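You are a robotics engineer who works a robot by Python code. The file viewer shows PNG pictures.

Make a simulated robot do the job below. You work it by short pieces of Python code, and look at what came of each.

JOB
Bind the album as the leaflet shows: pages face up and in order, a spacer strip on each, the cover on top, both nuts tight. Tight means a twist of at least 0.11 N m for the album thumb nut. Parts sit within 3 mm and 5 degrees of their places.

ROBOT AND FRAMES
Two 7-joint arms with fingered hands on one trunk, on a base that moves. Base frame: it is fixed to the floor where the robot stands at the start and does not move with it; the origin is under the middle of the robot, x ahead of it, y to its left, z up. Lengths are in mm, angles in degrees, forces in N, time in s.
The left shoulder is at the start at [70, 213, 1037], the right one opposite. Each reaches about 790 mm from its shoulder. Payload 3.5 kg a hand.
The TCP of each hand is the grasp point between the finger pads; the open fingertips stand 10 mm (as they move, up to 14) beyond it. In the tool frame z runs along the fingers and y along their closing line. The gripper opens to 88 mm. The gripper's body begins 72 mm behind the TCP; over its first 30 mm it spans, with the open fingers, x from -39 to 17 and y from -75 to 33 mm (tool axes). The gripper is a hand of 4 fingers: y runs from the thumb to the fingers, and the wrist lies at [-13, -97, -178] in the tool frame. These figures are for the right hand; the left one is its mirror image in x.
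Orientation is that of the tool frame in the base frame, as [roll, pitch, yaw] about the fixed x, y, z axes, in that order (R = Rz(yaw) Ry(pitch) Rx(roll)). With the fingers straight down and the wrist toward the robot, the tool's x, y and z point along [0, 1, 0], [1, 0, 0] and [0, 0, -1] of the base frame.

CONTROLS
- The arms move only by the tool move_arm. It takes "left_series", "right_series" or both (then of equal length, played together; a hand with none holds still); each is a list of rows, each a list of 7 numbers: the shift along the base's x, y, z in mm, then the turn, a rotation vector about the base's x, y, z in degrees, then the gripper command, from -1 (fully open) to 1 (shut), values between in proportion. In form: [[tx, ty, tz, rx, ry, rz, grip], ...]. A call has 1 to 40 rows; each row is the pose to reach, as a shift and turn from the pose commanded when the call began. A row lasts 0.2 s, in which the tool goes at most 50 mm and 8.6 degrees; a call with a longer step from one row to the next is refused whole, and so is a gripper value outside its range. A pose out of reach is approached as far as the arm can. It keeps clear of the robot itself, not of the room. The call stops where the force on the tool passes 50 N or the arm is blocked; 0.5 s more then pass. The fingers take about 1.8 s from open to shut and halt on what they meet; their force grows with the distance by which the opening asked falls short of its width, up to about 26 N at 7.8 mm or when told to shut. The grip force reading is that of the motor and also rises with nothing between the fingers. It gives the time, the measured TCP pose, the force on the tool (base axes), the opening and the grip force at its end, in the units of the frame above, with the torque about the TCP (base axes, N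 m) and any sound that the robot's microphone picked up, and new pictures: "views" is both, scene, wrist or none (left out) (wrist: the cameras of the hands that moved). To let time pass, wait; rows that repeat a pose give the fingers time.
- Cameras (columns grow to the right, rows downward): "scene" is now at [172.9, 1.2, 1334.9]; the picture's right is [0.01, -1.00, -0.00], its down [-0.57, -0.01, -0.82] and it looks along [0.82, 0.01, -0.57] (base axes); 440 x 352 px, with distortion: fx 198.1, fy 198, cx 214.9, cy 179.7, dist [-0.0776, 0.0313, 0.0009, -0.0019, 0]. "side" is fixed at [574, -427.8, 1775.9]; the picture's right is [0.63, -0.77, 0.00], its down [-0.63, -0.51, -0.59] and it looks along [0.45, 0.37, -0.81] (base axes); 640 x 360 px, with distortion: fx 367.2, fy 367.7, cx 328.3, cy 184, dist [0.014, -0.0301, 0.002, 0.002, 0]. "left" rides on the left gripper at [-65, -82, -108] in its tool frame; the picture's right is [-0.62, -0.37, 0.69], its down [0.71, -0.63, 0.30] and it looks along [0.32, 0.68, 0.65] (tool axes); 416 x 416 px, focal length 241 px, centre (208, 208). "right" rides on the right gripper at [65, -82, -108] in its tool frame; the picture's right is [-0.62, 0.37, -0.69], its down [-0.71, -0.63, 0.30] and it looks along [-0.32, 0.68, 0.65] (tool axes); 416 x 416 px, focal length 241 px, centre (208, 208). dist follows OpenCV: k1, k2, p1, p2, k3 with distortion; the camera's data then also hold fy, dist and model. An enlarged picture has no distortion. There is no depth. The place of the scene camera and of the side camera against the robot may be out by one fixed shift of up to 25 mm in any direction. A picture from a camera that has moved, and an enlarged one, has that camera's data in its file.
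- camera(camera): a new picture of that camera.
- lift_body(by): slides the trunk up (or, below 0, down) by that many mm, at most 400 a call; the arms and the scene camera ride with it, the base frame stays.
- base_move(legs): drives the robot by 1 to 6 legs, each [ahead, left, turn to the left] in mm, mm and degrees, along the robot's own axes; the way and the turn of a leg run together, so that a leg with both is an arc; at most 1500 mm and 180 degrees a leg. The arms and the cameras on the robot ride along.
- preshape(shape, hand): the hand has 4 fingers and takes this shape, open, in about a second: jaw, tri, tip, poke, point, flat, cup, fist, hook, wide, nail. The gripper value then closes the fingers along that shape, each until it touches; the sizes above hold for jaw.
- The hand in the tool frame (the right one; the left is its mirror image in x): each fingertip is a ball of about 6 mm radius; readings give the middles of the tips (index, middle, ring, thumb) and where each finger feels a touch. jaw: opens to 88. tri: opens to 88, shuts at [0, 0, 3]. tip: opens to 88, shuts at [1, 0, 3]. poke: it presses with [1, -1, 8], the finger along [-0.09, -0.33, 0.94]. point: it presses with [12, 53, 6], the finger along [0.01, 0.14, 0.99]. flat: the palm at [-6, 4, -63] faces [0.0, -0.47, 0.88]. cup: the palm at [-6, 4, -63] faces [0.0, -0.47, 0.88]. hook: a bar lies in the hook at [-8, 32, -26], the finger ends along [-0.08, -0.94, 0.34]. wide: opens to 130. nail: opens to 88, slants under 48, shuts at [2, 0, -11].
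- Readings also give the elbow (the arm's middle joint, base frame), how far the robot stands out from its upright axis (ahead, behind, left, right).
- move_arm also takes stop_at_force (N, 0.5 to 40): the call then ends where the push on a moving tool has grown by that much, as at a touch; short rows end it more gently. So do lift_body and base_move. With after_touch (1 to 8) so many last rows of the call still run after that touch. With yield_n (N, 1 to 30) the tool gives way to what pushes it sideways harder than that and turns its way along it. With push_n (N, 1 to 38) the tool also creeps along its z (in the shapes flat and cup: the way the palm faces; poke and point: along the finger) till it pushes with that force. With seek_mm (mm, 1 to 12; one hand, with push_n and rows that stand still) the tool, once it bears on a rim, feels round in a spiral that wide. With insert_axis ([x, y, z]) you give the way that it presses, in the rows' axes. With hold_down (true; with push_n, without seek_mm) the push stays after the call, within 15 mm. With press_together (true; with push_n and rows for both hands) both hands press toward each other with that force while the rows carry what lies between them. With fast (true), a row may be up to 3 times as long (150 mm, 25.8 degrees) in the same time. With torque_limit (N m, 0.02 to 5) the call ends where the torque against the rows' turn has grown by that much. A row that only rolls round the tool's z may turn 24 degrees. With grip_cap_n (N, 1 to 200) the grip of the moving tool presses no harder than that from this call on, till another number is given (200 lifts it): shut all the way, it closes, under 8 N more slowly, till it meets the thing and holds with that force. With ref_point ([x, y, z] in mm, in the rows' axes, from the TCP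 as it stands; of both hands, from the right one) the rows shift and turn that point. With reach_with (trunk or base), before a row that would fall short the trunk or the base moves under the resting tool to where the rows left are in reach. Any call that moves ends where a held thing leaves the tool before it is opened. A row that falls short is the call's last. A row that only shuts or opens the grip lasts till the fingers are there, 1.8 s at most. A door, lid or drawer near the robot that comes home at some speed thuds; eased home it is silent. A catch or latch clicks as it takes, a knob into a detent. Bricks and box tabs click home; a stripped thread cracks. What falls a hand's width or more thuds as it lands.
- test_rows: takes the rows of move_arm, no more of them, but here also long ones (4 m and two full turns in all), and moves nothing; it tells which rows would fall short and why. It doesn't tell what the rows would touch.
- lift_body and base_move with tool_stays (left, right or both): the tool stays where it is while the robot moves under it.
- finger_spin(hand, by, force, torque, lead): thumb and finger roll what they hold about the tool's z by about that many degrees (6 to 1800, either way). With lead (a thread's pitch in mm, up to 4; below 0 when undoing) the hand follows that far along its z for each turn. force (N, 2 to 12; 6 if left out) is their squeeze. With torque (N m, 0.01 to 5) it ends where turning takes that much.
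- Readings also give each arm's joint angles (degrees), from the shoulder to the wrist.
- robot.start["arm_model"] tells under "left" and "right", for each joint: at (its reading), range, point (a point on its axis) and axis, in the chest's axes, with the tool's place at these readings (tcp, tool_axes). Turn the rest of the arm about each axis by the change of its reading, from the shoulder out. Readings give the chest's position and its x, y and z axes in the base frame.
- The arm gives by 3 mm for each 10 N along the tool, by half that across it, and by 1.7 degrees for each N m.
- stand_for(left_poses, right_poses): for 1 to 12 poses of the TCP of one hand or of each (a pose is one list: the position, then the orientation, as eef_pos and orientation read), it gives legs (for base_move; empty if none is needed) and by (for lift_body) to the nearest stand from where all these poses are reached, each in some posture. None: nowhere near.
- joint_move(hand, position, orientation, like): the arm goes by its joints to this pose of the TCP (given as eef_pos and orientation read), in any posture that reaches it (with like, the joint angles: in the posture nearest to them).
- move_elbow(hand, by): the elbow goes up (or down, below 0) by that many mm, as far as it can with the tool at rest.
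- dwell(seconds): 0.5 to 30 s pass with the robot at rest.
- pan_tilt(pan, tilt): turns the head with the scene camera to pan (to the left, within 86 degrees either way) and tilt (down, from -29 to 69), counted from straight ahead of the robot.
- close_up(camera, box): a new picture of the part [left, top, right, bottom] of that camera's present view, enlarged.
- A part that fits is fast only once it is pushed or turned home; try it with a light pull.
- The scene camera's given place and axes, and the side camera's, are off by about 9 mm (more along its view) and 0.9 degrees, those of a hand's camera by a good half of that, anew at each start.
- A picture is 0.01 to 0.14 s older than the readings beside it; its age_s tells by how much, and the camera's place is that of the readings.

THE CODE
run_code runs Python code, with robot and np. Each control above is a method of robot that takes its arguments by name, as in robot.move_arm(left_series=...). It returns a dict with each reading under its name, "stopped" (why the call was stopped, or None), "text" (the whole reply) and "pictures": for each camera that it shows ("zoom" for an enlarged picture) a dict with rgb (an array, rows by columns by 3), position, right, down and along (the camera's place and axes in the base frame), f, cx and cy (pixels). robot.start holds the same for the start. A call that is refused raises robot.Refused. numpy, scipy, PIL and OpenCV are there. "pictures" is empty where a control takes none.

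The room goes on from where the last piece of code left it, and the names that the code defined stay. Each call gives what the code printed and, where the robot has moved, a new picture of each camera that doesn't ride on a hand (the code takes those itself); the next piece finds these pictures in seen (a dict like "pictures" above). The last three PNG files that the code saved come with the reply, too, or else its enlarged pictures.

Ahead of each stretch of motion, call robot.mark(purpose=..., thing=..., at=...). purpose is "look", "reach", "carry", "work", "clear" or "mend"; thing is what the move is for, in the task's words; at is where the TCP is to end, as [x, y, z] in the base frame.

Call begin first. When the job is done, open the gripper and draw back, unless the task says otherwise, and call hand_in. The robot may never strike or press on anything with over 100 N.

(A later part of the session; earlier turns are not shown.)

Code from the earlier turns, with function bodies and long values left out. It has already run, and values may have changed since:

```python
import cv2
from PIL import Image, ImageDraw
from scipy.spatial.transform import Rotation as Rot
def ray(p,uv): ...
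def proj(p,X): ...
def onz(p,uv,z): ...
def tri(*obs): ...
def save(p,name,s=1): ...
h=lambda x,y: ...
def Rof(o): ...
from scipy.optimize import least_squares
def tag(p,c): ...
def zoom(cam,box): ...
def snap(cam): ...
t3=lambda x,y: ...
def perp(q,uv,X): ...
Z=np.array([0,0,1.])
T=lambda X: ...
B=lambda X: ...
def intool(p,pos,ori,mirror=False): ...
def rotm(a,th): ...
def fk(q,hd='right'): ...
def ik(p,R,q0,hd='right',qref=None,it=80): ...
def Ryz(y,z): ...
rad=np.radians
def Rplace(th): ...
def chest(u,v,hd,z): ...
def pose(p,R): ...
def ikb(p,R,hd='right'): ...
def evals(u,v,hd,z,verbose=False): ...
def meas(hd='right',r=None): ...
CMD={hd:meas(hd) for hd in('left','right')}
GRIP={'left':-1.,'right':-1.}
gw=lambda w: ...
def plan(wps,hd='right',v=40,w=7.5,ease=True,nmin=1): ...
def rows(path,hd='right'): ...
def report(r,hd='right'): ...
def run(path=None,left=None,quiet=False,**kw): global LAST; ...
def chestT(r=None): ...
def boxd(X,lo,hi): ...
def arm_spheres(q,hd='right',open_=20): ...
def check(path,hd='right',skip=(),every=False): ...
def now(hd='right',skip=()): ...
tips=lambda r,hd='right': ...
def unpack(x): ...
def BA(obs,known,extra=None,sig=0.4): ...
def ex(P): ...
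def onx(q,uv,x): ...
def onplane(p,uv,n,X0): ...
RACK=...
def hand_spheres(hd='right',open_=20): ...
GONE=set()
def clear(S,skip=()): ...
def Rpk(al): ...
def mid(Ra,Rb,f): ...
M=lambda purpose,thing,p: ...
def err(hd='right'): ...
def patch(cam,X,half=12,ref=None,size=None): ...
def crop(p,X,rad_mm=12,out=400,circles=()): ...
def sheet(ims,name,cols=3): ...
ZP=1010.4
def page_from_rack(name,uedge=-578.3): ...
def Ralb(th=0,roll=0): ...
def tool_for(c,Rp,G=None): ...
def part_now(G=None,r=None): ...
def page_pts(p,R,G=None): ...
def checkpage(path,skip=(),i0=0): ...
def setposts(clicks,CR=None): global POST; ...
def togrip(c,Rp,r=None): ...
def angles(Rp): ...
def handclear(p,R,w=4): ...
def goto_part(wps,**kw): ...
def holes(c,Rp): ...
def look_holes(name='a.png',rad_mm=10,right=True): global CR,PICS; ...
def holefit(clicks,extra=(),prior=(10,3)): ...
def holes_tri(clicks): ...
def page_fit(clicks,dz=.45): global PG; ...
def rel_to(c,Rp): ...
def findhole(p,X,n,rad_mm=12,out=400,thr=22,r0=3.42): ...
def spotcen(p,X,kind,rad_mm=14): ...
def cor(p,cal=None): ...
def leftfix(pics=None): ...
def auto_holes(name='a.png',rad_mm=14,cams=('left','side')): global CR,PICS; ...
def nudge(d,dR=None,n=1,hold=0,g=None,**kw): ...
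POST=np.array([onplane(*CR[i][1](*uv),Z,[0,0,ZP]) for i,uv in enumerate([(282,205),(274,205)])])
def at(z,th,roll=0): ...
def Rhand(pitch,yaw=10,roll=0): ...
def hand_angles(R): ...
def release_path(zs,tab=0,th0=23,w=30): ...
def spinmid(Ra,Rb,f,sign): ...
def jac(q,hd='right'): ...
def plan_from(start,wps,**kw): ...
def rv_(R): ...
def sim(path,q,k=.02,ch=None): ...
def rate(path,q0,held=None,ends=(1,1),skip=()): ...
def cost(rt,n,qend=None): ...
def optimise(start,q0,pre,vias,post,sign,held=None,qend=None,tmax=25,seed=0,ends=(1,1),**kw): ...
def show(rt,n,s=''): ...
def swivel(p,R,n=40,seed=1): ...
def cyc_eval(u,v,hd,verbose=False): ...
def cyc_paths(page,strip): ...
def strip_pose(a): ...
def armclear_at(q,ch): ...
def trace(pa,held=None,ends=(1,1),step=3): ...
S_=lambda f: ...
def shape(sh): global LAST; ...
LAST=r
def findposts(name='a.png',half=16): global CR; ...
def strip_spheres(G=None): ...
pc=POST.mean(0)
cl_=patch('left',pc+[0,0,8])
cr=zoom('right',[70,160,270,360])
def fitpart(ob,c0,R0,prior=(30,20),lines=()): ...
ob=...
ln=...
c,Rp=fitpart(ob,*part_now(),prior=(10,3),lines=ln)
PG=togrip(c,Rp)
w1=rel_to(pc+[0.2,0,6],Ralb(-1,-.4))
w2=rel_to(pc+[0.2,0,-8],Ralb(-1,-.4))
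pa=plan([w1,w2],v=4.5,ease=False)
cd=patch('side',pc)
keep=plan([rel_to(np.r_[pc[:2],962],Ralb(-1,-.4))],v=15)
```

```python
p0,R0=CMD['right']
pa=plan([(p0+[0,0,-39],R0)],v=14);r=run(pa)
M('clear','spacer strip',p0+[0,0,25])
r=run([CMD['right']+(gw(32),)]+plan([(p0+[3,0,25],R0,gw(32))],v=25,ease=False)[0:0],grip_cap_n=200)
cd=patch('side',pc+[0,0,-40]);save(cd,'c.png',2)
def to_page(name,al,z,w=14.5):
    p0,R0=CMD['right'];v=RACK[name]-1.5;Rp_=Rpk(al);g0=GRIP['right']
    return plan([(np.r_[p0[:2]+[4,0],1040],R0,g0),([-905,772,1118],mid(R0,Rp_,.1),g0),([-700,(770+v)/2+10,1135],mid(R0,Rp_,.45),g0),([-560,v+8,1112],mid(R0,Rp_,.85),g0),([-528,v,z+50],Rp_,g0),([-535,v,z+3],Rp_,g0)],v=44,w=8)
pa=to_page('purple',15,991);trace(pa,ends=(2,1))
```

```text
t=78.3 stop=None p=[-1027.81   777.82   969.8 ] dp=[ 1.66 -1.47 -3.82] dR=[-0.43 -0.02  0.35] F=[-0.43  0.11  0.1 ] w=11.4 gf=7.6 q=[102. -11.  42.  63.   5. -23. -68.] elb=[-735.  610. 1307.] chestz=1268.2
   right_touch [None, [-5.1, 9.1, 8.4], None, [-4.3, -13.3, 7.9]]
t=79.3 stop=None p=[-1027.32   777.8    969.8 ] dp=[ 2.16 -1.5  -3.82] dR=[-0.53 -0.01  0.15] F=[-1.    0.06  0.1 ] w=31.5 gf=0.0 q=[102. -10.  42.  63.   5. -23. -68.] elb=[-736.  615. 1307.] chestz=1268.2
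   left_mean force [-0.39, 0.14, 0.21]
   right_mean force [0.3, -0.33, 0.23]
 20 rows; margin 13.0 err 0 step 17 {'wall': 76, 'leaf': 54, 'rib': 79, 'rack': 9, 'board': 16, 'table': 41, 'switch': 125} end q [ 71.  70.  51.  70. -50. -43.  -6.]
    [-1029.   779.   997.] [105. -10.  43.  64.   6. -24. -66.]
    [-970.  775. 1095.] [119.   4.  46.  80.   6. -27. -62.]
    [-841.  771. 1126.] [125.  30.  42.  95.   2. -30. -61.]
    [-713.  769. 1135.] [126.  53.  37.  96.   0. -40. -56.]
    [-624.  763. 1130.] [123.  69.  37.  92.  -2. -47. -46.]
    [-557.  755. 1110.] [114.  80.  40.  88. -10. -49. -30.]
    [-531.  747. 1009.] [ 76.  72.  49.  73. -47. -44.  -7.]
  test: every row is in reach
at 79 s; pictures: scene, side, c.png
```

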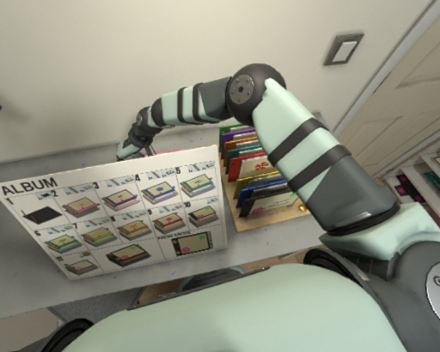

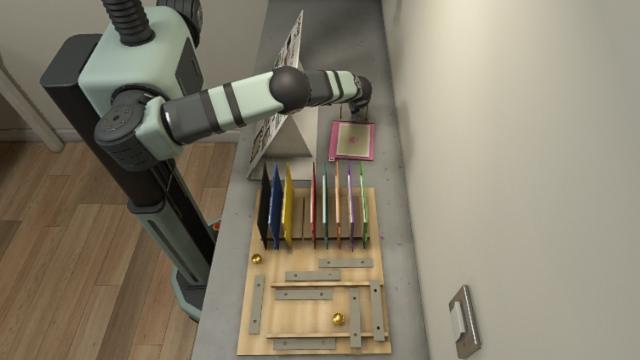

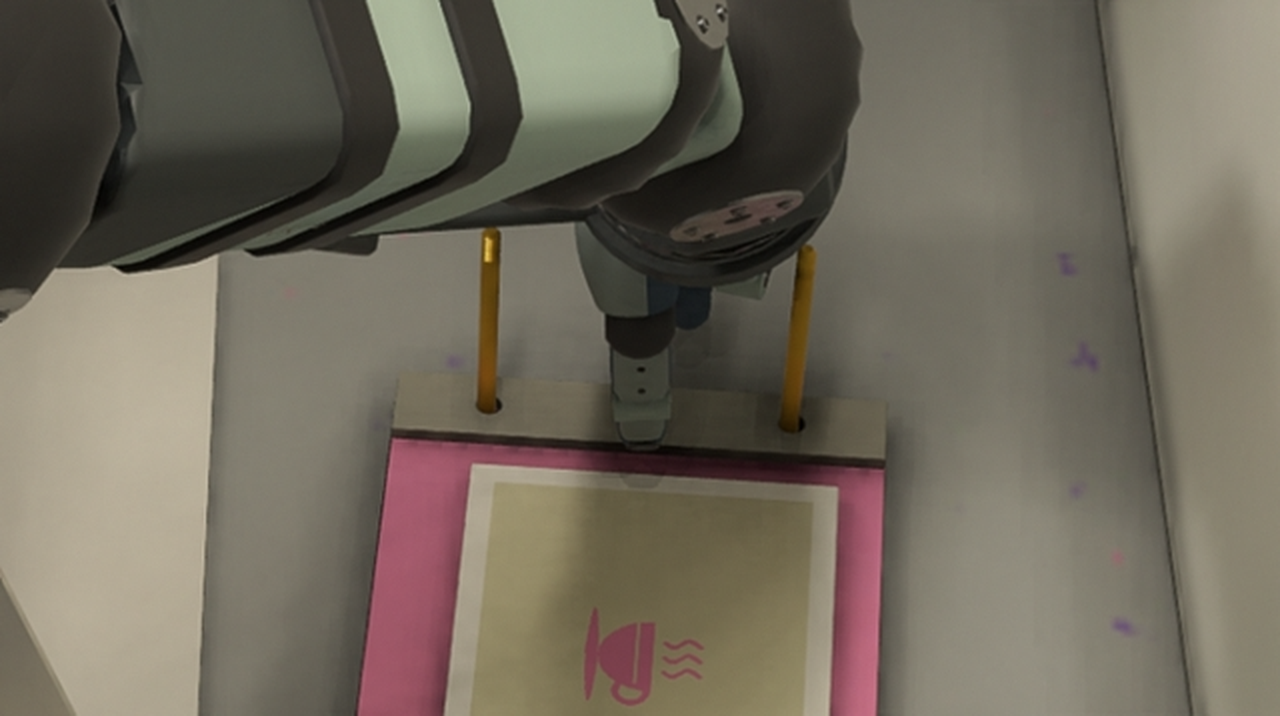

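```python
def to_page(name,al,z,w=14.5):
    p0,R0=CMD['right'];v=RACK[name]-1.3;Rp_=Rpk(al);g0=GRIP['right'];g=gw(w)
    return plan([(np.r_[p0[:2]+[4,0],1040],R0,g0),([-905,772,1118],mid(R0,Rp_,.1),g),([-700,(770+v)/2+10,1135],mid(R0,Rp_,.45),g),([-555,v+8,1115],mid(R0,Rp_,.85),g),([-524,v,z+55],Rp_,g),([-538,v,z+3],Rp_,g)],v=44,w=8)
pa=to_page('purple',15,991);trace(pa,ends=(2,1),step=0)
M('reach','purple page 7',[-588,748,991]);r=run(pa);now();print(r['right_fingertips'])
def look_pick(name):
    global cP
    pm,Rm=meas();cP=patch('side',[-570,RACK[name],1020]);im=np.array(cP['rgb']).copy();im=cv2.resize(im,None,fx=2,fy=2,interpolation=cv2.INTER_CUBIC)
    q=cor(cP)
    for X in tips(LAST)[[0,1,3]]:
        uv=proj(q,X)[0]*2+.5;cv2.circle(im,(int(uv[0]),int(uv[1])),int(12*q['f']/np.linalg.norm(X-q['position'])),(0,255,255),1)
    for X in([-578,RACK[name]-3.7,1077.2],[-578,RACK[name],947.6]):
        uv=proj(q,B(X))[0]*2+.5;cv2.drawMarker(im,(int(uv[0]),int(uv[1])),(255,255,255),cv2.MARKER_CROSS,14,1)
    Image.fromarray(im).save('b.png')
look_pick('purple');save(zoom('right',[90,130,310,350]),'a.png',2)
```

```text
21 rows; margin 13.0 err 0 step 15 {'wall': 76, 'leaf': 54, 'rib': 77, 'rack': 15, 'board': 15, 'table': 40, 'switch': 123} end q [ 72.  70.  50.  71. -49. -42.  -7.]
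  test: every row is in reach
t=84.6 stop=None p=[-537.4   745.61  991.6 ] dp=[ 0.6  -1.59 -2.4 ] dR=[0.2  0.2  0.03] F=[ 0.3   0.66 -0.1 ] w=14.7 gf=0.0 q=[ 71.  70.  52.  72. -49. -42.  -8.] elb=[-385.  449. 1213.] chestz=1269.4
  clear hand {'wall': 121, 'leaf': 319, 'rib': 261, 'rack': 13, 'board': 0, 'table': 25, 'switch': 183} arm {'wall': 209, 'leaf': 248, 'rib': 243, 'rack': 140, 'board': 20, 'table': 45, 'switch': 221}
[[7.3, 12.7, 3.6], [-6.8, 12.8, 3.0], [-21.1, -6.3, -46.0], [-0.8, -13.7, 2.1]]
at 85 s; pictures: scene, side, b.png, a.png
```

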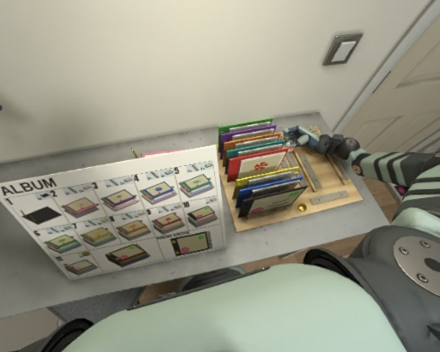

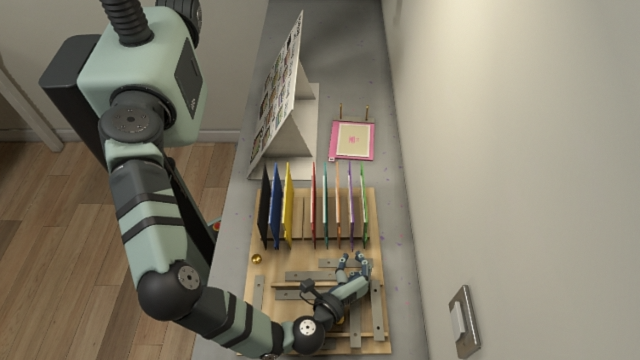

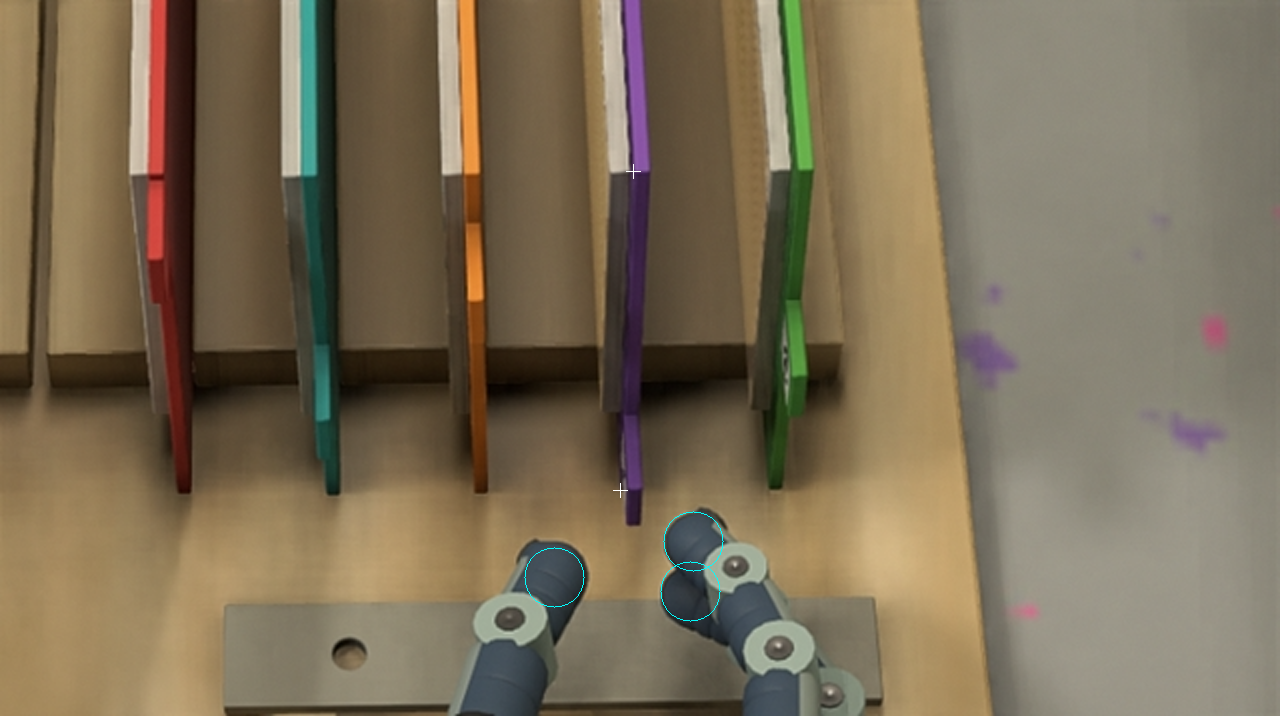

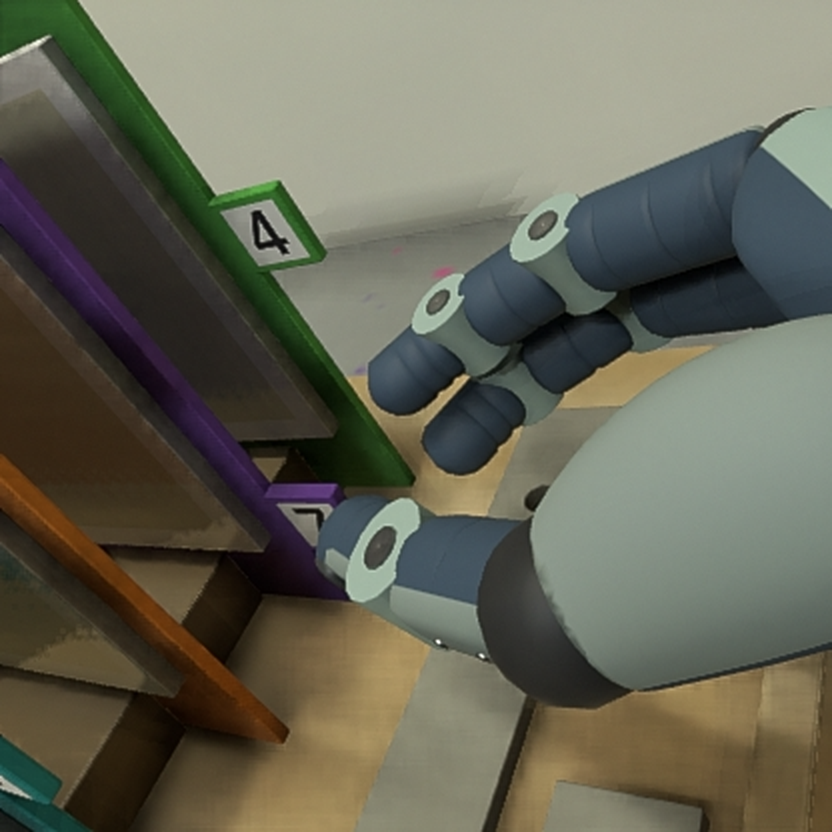

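```python
def grab_page(name,z,uedge=-578.2,cap=200,dv=0):
    e=err();v=RACK[name]+dv;lean=-3.7*(z-947.6)/130
    pa=plan([(np.array([-568,v+lean+.5,z])-e,),(np.array([-581,v+lean+.8,z])-e,),(np.array([uedge-10.5,v-.3,z])-e,)],v=13)
    run(pa);r=run([CMD['right']+(1.0,)],grip_cap_n=cap);print(r['right_fingertips']);return r
r=grab_page('purple',992,cap=20)
look_pick('purple')
findposts(half=10)
```

```text
t=86.2 stop=None p=[-586.49  747.94  992.7 ] dp=[ 2.82 -1.86 -1.7 ] dR=[ 0.05  0.5  -0.19] F=[ 1.8  -2.83 -0.5 ] w=14.2 gf=0.1 q=[ 77.  71.  49.  84. -41. -34. -16.] elb=[-384.  447. 1223.] chestz=1268.9
   right_touch [[14.0, 32.8, -28.3], [-5.6, 32.3, -6.1], None, [0.2, -27.1, -10.0]]
t=87.6 stop=None p=[-588.65  749.24  992.4 ] dp=[ 0.65 -0.55 -2.  ] dR=[0.08 0.4  0.01] F=[0.25 0.45 0.1 ] w=3.1 gf=19.5 q=[ 77.  70.  49.  84. -41. -34. -16.] elb=[-384.  451. 1222.] chestz=1267.7
   left_mean force [0.04, -0.02, 0.3]
   right_mean force [-0.78, 0.03, 0.19]
   right_touch [[6.0, 3.0, 3.3], [-7.3, 2.6, 3.6], None, [0.1, -3.9, 1.5]]
[[5.9, 5.8, 2.7], [-7.1, 5.8, 3.3], [-21.2, -5.9, -49.6], [-0.6, -8.2, 2.3]]
at 88 s; pictures: scene, side, b.png, a.png
```

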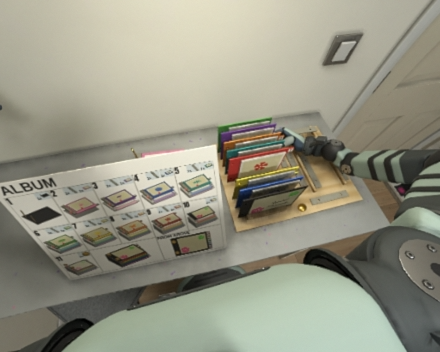

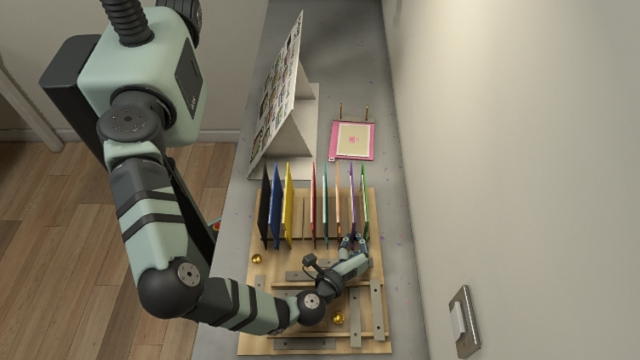

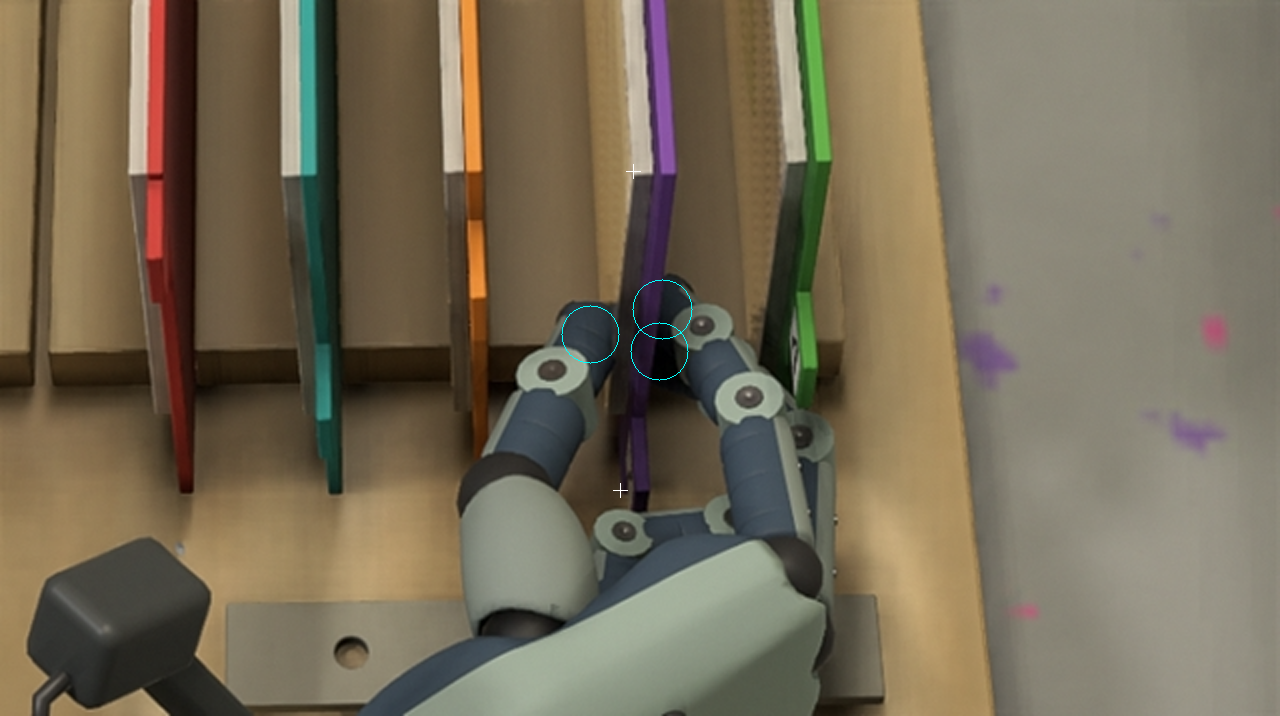

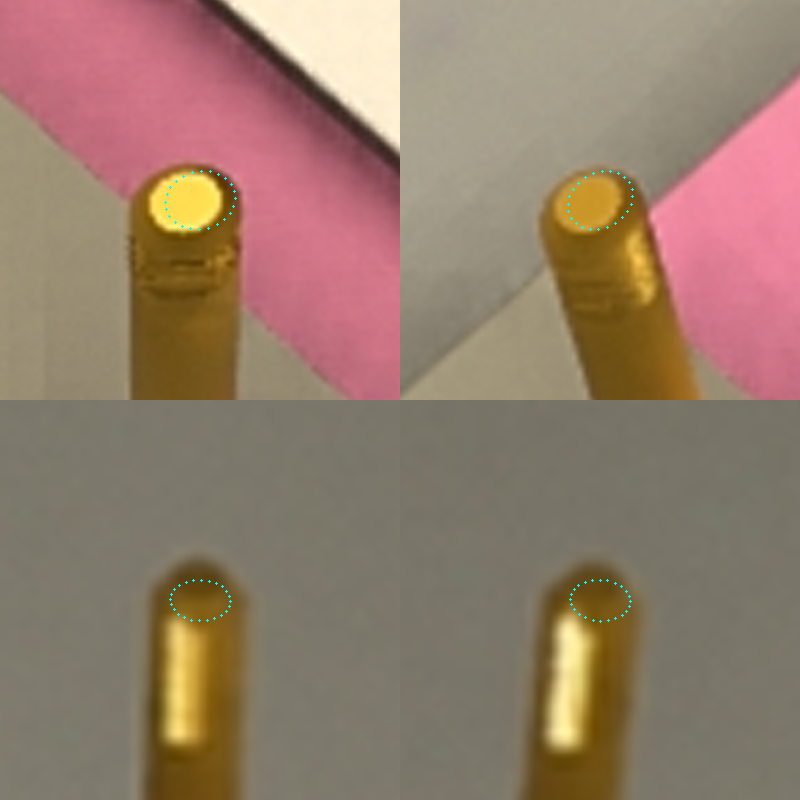

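```python
setposts([(186,201),(188,203),(197,178),(194,182)]);pc=POST.mean(0)
def page_spheres(G=None):
    G=G or PG;return np.array([np.r_[G[0]+G[1]@[x,y,0],3] for x in np.linspace(-11,159,6) for y in np.linspace(-65,65,5)])
def sagged(G,tilt=6,roll=0):
    t=-G[1].T@G[0];R=G[1]@rotm([0,1,0],-rad(tilt))@rotm([1,0,0],rad(roll));return -R@t,R
def carry_page(name,hover=28,tilt=6,roll=0,uedge=-578.2,back=26,th=14):
    global PG
    G0=page_from_rack(name,uedge);GONE.add(name);PG=sagged(G0,tilt,roll);p0,R0=CMD['right'];zt=1077+(p0[2]-947)+22
    h1=tool_for(pc+[150,-8,118],Ralb(10));end=tool_for(pc+[0,0,hover],Ralb(th))
    pa=plan([(p0+[5,0,2],R0),(p0+[back*.7,0,6],R0),(p0+[back,0,32],R0)],v=15,ease=False)
    pb=plan_from(pa[-1][:2],[(np.r_[p0[:2]+[back,0],zt-35],R0),(np.r_[p0[0]+back-6,p0[1]+.06*(h1[0][1]-p0[1]),zt],R0),([-625,p0[1]+.6*(h1[0][1]-p0[1]),max(zt+8,1160)],mid(R0,h1[1],.55)),h1,tool_for(pc+[50,0,70],Ralb(th-1)),end],v=42,w=7.8)
    n=len(pa)+next(i for i,x in enumerate(pb) if x[0][2]>zt-8)
    trace(pa+pb,page_spheres(),ends=(n,0),step=0);return pa+pb
pa=carry_page('purple',roll=-2)
```

```text
[-1029.9    736.69  1010.4 ] [-1030.11   736.28  1011.35] [0.2, 0.2]
[-1021.87   816.64  1010.4 ] [-1022.04   816.14  1011.14] [0.2, 0.2]
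[[-1029.9    736.69  1010.4 ]
 [-1021.87   816.64  1010.4 ]] 80.3548058493551
 24 rows; margin 38.0 err 0 step 14 {'wall': 64, 'leaf': 93, 'rib': 64, 'rack': 18, 'board': 97, 'table': 94, 'switch': 150} end q [100.  34.  69.  94.  34. -32.  66.]
  test: every row is in reach
at 88 s; pictures: scene, side
```

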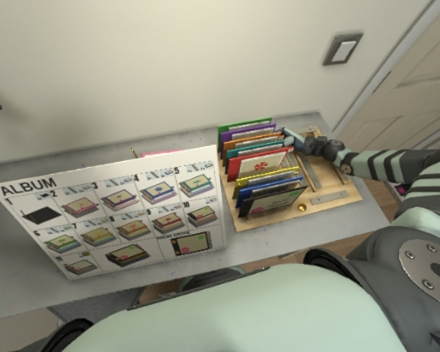

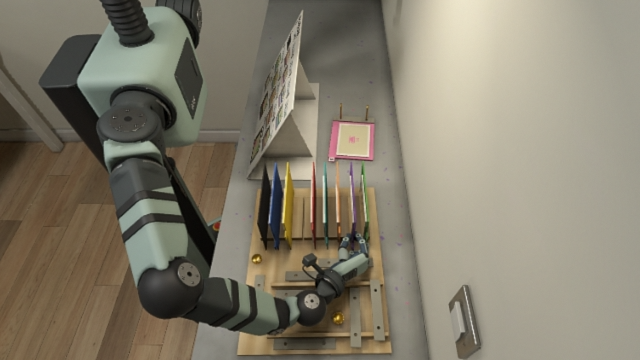

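```python
k=next(i for i,x in enumerate(pa) if x[0][2]>1130);print(k,[x[0].round() for x in pa[:k+3]])
M('carry','purple page 7',tool_for(pc,Ralb(14))[0])
G0=sagged(PG,0,0);r=run(pa[:k+1]);print(r['right_fingertips'])
cr=snap('right');save(cr,'a.png',2);cs=zoom('scene',[200,60,330,190]);save(cs,'b.png',2)
```

```text
6 [array([-578.,  750.,  998.]), array([-569.,  750., 1002.]), array([-565.,  750., 1012.]), array([-563.,  750., 1026.]), array([-563.,  750., 1047.]), array([-563.,  750., 1089.]), array([-566.,  749., 1134.]), array([-574.,  748., 1149.]), array([-581.,  747., 1153.])]
t=89.5 stop=None p=[-565.82  747.76 1129.7 ] dp=[-0.12 -1.65 -4.24] dR=[0.08 0.3  0.01] F=[-0.04 -0.36 -0.9 ] w=3.1 gf=19.6 q=[111.  88.  49.  99.  -3. -39. -22.] elb=[-360.  374. 1261.] chestz=1269.4
   right_touch [[6.1, 2.8, 3.2], [-7.4, 3.0, 2.6], None, [-1.1, -4.3, 1.8]]
[[5.9, 5.8, 2.7], [-7.5, 6.5, 2.1], [-21.5, -4.5, -54.7], [-0.7, -7.4, 1.3]]
at 89 s; pictures: scene, side, a.png, b.png
```

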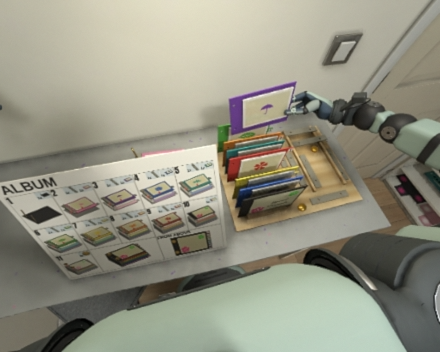

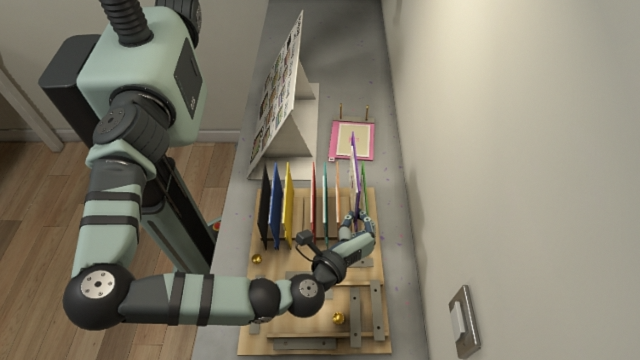

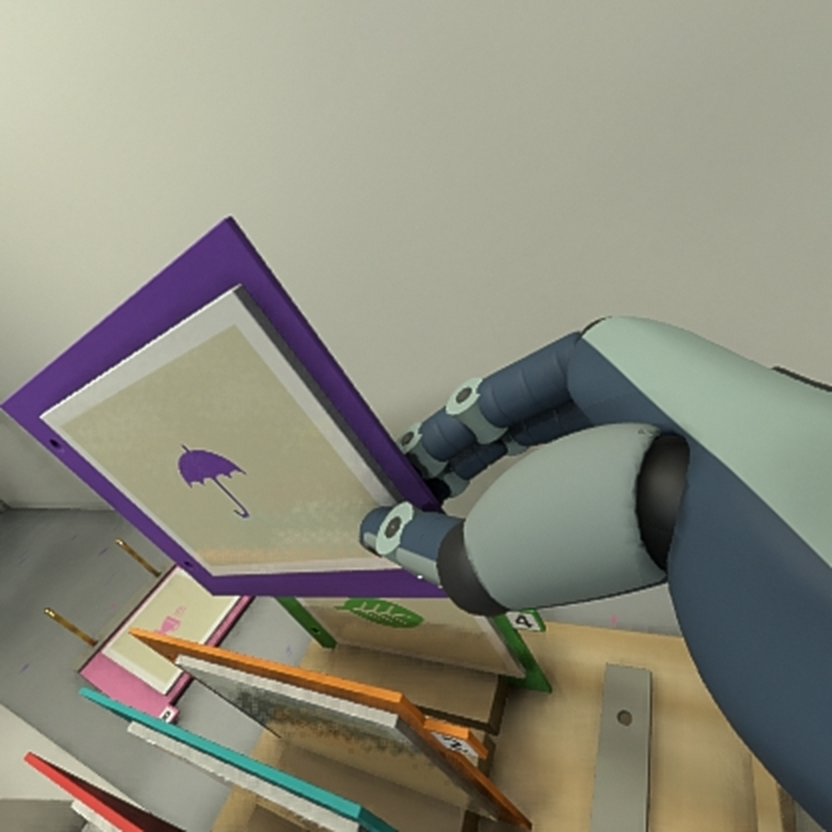

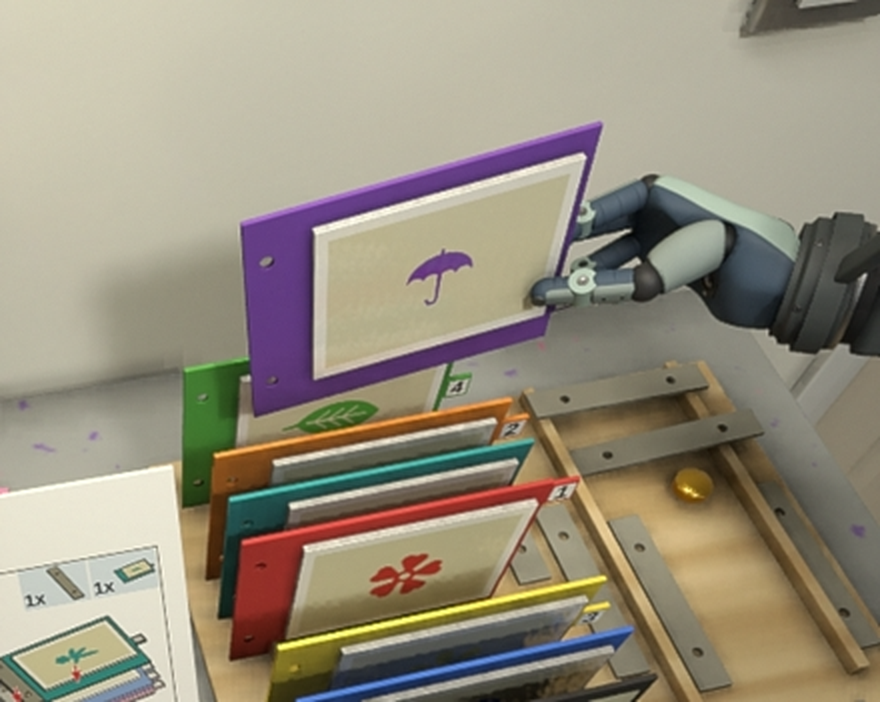

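```python
ob=[(cr,h(229,216),(159,65,0),.8),(cr,h(1,407),(-11,65,0),.8),(cr,h(214,595),(-11,-65,0),.8),(cs,h(241,225),(-11,65,0),.6),(cs,h(603,124),(159,65,0),.6),(cs,h(254,416),(-11,-65,0),.6),(cs,h(266,261),(0,40,0),.6),(cs,h(272,380),(0,-40,0),.6)]
c,Rp=fitpart(ob,*part_now());G=togrip(c,Rp);print(c,Rp,'\n',G[0],-G[1].T@G[0])
PG=sagged(G,6,-2);p0,R0=CMD['right']
h1=tool_for(pc+[150,-8,118],Ralb(10));end=tool_for(pc+[0,0,28],Ralb(14))
pa=plan([(p0+[-8,0,24],R0),([-625,745,1166],mid(R0,h1[1],.55)),h1,tool_for(pc+[50,0,70],Ralb(13)),end],v=42,w=7.8);trace(pa,page_spheres(),ends=(0,0),step=0)
```

```text
fit res [0.6 1.3 0.6 0.3 0.4 0.2 0.7 0.3] []
[-714.13  747.73 1132.51] [[ 0.99 -0.11  0.02]
 [ 0.02  0.02 -1.  ]
 [ 0.11  0.99  0.02]] 
 [ 40.35   0.02 142.74] [147.02 -19.51   2.82]
 18 rows; margin 39.0 err 0 step 9 {'wall': 70, 'leaf': 89, 'rib': 64, 'rack': 14, 'board': 102, 'table': 94, 'switch': 147} end q [102.  36.  68. 100.  31. -23.  73.]
  test: every row is in reach
at 89 s; pictures: scene, side
```

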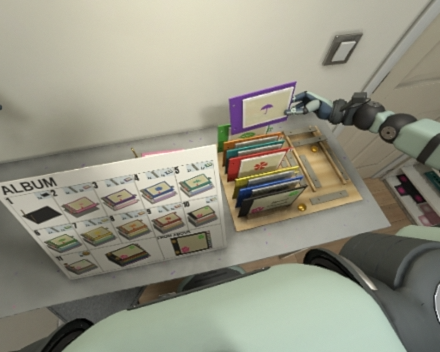

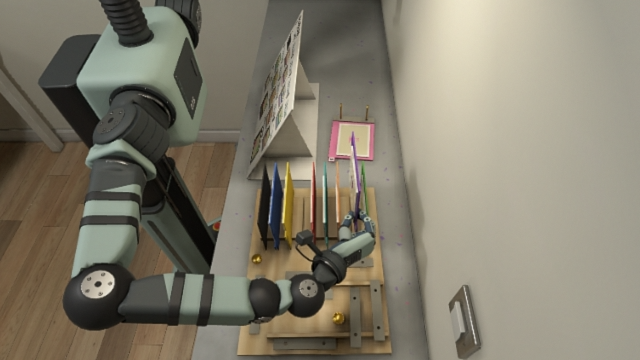

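```python
r=run(pa);print(r['right_fingertips']);cl=auto_holes(rad_mm=26);page_fit(cl)
```

```text
t=94.2 stop=None p=[-885.92  742.64 1075.  ] dp=[ 0.66 -0.42 -1.7 ] dR=[ 0.12  0.16 -0.32] F=[-0.79  0.15 -0.4 ] w=1.5 gf=19.6 q=[101.  37.  70. 101.  33. -22.  72.] elb=[-502.  584. 1308.] chestz=1270.1
   right_touch [[9.2, 2.7, 2.8], [-4.4, 4.0, 2.7], None, [1.5, -3.1, 2.4]]
[[8.8, 6.1, 2.9], [-5.3, 7.3, 3.1], [-21.5, -4.5, -54.7], [0.9, -7.4, 2.8]]
 scores [8.9, 2.9, 3.3, 3.3]
 d=59.2 roll 7.7 tilt 3.1 yaw -30.8 holes-posts [[-3.9, 19.5, 46.8], [22.6, -13.1, 54.7]] moved in grip [ 8.6  2.7 24. ] tcp in page [127.7  48.4   0.5]
at 94 s; pictures: scene, side, a.png
```

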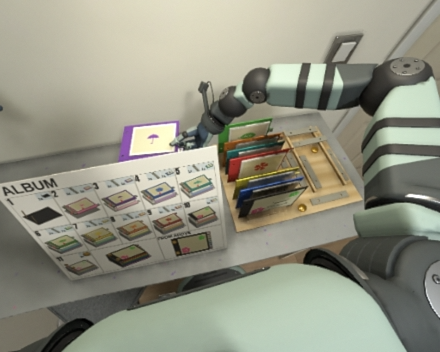

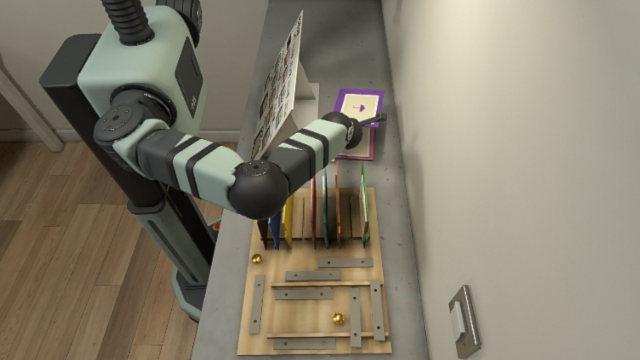

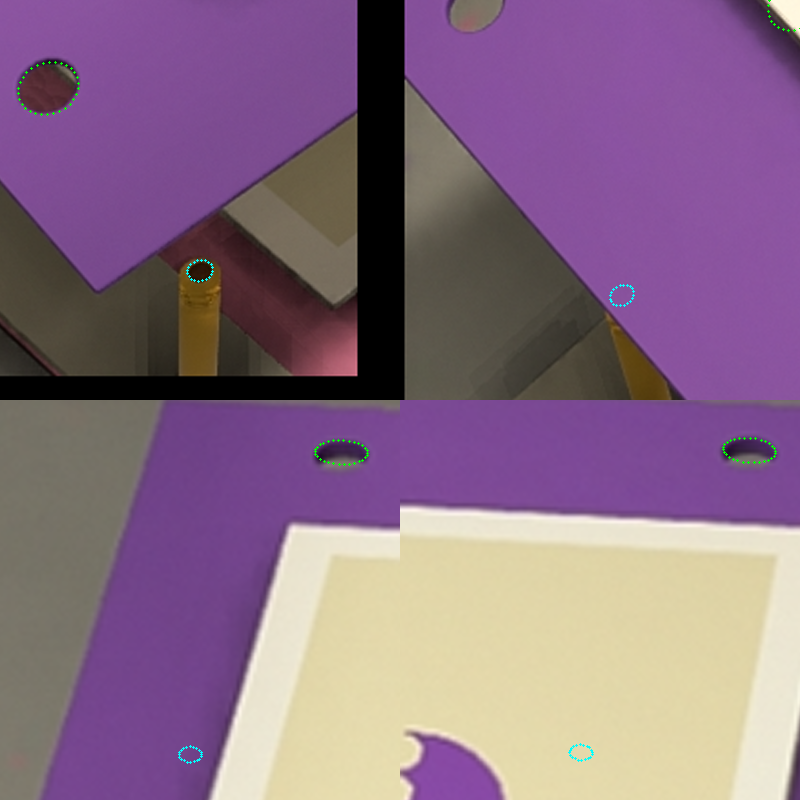

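```python
cl[1]=(75,8);page_fit(cl);cl=auto_holes();page_fit(cl)
print(hand_angles(tool_for(pc,Ralb(12))[1]))
for th in(6,9,12,15,18,21):
    print(th,[(z,round(handclear(*tool_for([pc[0],pc[1],z],Ralb(th)))['rack'])) for z in(1020,1010,1000,985,970,955)])
```

```text
d=80.8 roll 5.1 tilt 6.1 yaw -6.0 holes-posts [[-3.9, 19.5, 46.8], [3.6, 18.5, 54.0]] moved in grip [-9.5 15.8 -0.4] tcp in page [148.6 -23.5   0.5]
 scores [13.4, 8.0, 6.5, 7.0]
 d=80.8 roll 5.3 tilt 6.1 yaw -6.0 holes-posts [[-3.9, 19.5, 46.8], [3.7, 18.5, 54.2]] moved in grip [0.1 0.1 0.1] tcp in page [148.6 -23.5   0.5]
(np.float64(13.831486060238895), np.float64(14.67558399588664), np.float64(-4.935535995617433))
6 [(1020, 6), (1010, -1), (1000, -6), (985, -9), (970, -12), (955, -18)]
9 [(1020, 18), (1010, 10), (1000, 3), (985, -4), (970, -8), (955, -12)]
12 [(1020, 28), (1010, 23), (1000, 15), (985, 5), (970, -1), (955, -6)]
15 [(1020, 36), (1010, 33), (1000, 28), (985, 17), (970, 8), (955, 3)]
18 [(1020, 44), (1010, 41), (1000, 38), (985, 30), (970, 20), (955, 12)]
21 [(1020, 51), (1010, 48), (1000, 46), (985, 42), (970, 33), (955, 24)]
at 94 s; pictures: a.png
```

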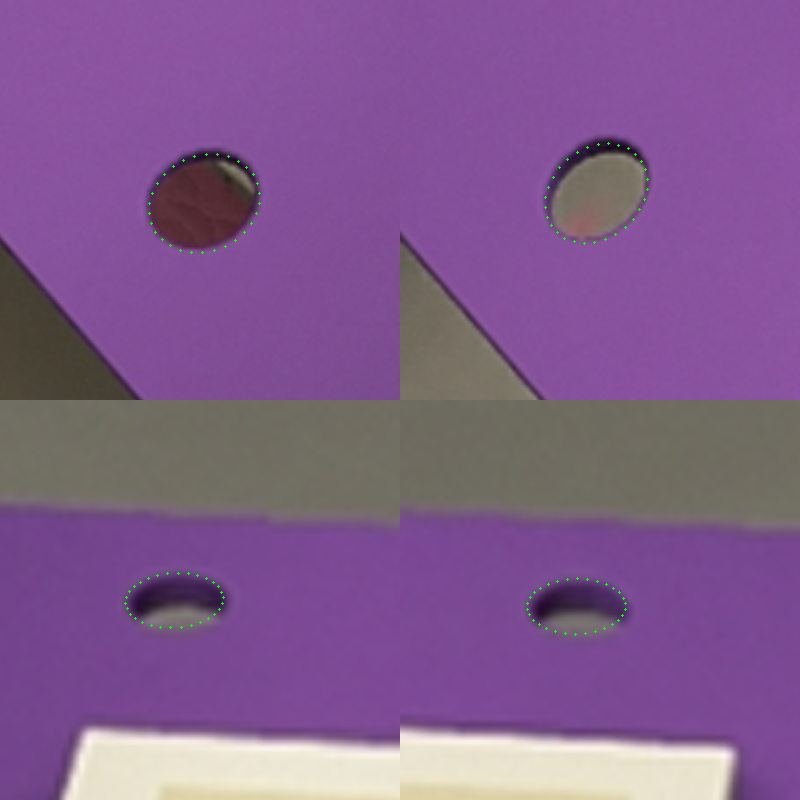

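```python
off=Ralb()@[-.3,0,0]
pa=plan([rel_to(pc+off+[0,0,22],Ralb(11)),rel_to(pc+off+[0,0,8.5],Ralb(11))],v=14,w=4)
r=run(pa+[pa[-1]]);print(r['right_fingertips']);cl=auto_holes();page_fit(cl)
```

```text
t=95.8 stop=None p=[-884.01  737.62 1048.  ] dp=[ 0.17 -1.56 -1.44] dR=[-0.02  0.23 -0.26] F=[-0.26 -0.31 -0.5 ] w=2.1 gf=20.0 q=[100.  31.  67.  92.  37. -32.  69.] elb=[-532.  597. 1308.] chestz=1270.1
   right_touch [[6.7, 3.0, 2.5], [-5.0, 4.3, 3.3], None, [1.2, -4.3, 2.2]]
[[7.4, 7.2, 3.3], [-5.2, 5.9, 2.8], [-21.5, -4.5, -54.7], [0.9, -7.4, 2.8]]
 scores [15.0, 19.6, 6.1, 6.1]
 d=80.2 roll -3.1 tilt 11.6 yaw 1.6 holes-posts [[0.4, -4.7, 8.2], [-1.0, -4.8, 4.0]] moved in grip [ 0.6 -3.4 -2.8] tcp in page [147.7 -24.    0.5]
at 96 s; pictures: scene, side, a.png
```

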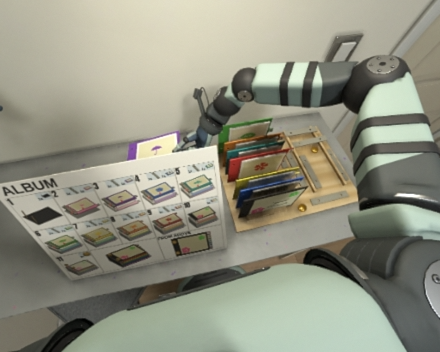

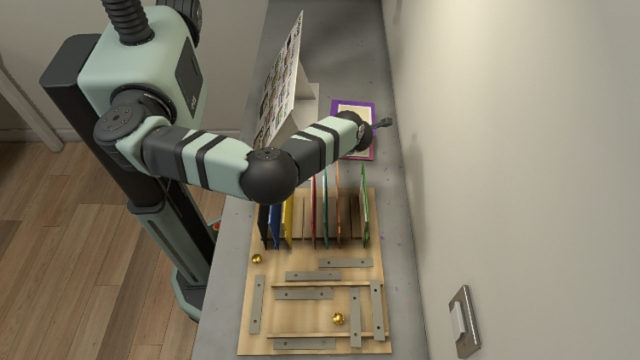

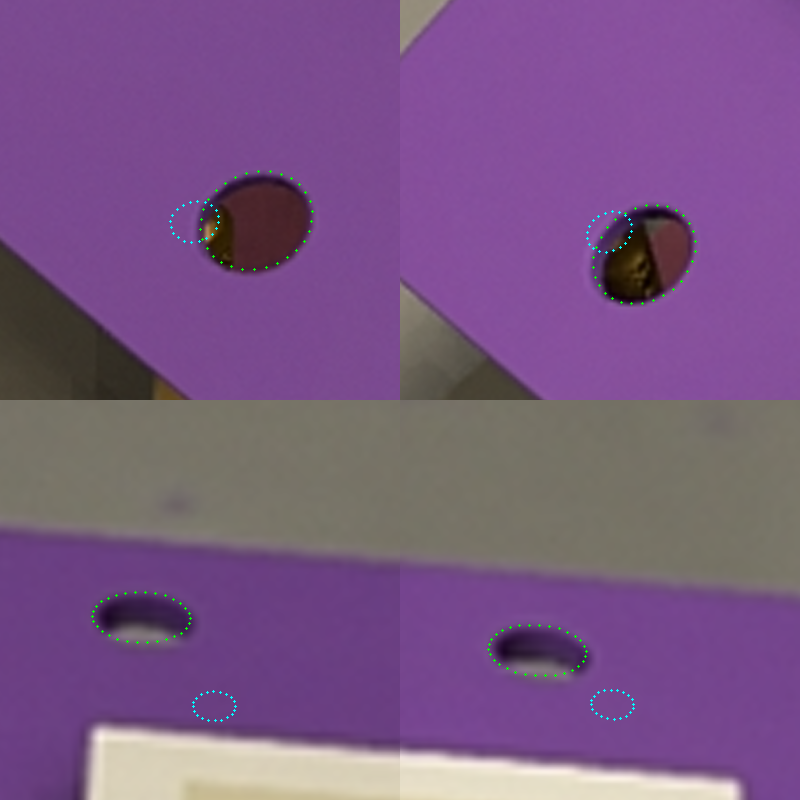

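```python
def align(dz,th,gain=.7,hold=1,**kw):
    c,Rp=part_now();Rt=mid(Rp,Ralb(th),gain)
    pa=plan([rel_to(pc+off+[0,0,dz],Rt)],v=5,w=2,ease=False);return run(pa+[pa[-1]]*hold,**kw)
r=align(7.5,11.3);print(r['right_fingertips']);cl=auto_holes();page_fit(cl)
```

```text
t=96.9 stop=None p=[-884.57  739.27 1046.9 ] dp=[ 0.01 -1.83 -2.5 ] dR=[ 0.1   0.07 -0.26] F=[-0.11 -0.43 -1.  ] w=3.0 gf=19.8 q=[100.  32.  67.  94.  36. -29.  69.] elb=[-528.  593. 1307.] chestz=1270.1
   right_touch [[7.8, 4.3, 2.9], [-10.0, 2.7, 3.2], None, [0.2, -4.2, 1.7]]
[[7.4, 7.2, 3.3], [-9.5, 6.4, 3.3], [-21.5, -4.5, -54.7], [0.0, -6.5, 1.8]]
 scores [13.5, 17.6, 5.4, 5.9]
 d=80.3 roll -3.5 tilt 11.1 yaw 1.4 holes-posts [[0.3, -4.0, 8.9], [-0.8, -4.2, 4.1]] moved in grip [ 0.1 -3.9  0.4] tcp in page [146.7 -22.6   0.5]
at 97 s; pictures: scene, side, a.png
```

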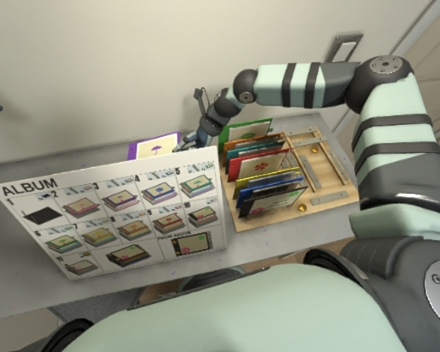

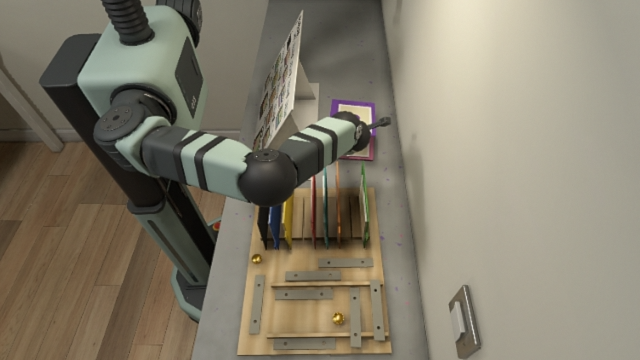

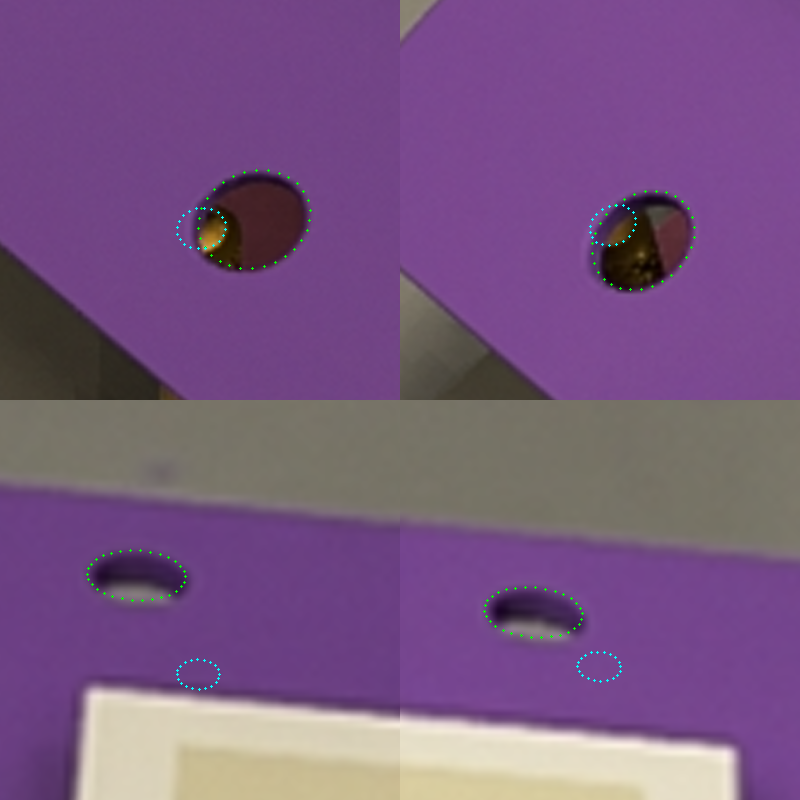

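```python
def sweep(th,extra=2.4,dz=5.5,rollgain=.6,hold=1):
    """TCP to its ideal place, then overturn the hand so the soft pinch drags the holes over the tips"""
    c,Rp=part_now();e=Rot.from_matrix(Ralb().T@Rp).as_euler('xyz',degrees=True)
    w=rel_to(pc+off+[0,0,dz],Ralb(th,e[0]*(1-rollgain)));dv=(pc-c)@Ralb()[:,1]
    w=(w[0],rotm(Z,rad(-extra*np.sign(dv)))@w[1]);print(' shift',w[0]-CMD['right'][0],'turn',np.degrees(rv_(w[1]@CMD['right'][1].T)))
    pa=plan([w],v=2.5,w=1.5,ease=False);return run(pa+[pa[-1]]*hold)
r=sweep(11);print(r['right_fingertips']);cl=auto_holes();page_fit(cl)
```

```text
shift [-0.73  0.6  -1.98] turn [ 2.06 -0.17 -3.4 ]
t=98.2 stop=None p=[-884.31  740.36 1046.6 ] dp=[ 1.01 -1.34 -0.83] dR=[ 0.08  0.04 -0.25] F=[ 0.44  0.68 -0.5 ] w=2.4 gf=19.9 q=[100.  34.  68.  98.  35. -23.  71.] elb=[-520.  593. 1306.] chestz=1270.1
   right_touch [[8.5, 4.5, 2.5], [-8.5, 3.7, 2.6], None, [-0.1, -2.7, 2.0]]
[[8.3, 7.0, 3.2], [-10.0, 6.9, 2.7], [-21.5, -4.5, -54.7], [0.0, -6.5, 1.8]]
 scores [15.9, 12.2, 6.0, 6.3]
 d=80.8 roll -2.7 tilt 11.3 yaw -1.7 holes-posts [[-1.8, 3.5, 7.5], [1.4, 3.5, 3.9]] moved in grip [-2.5 -2.8 -1.4] tcp in page [148.9 -21.1   0.5]
at 98 s; pictures: scene, side, a.png
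```

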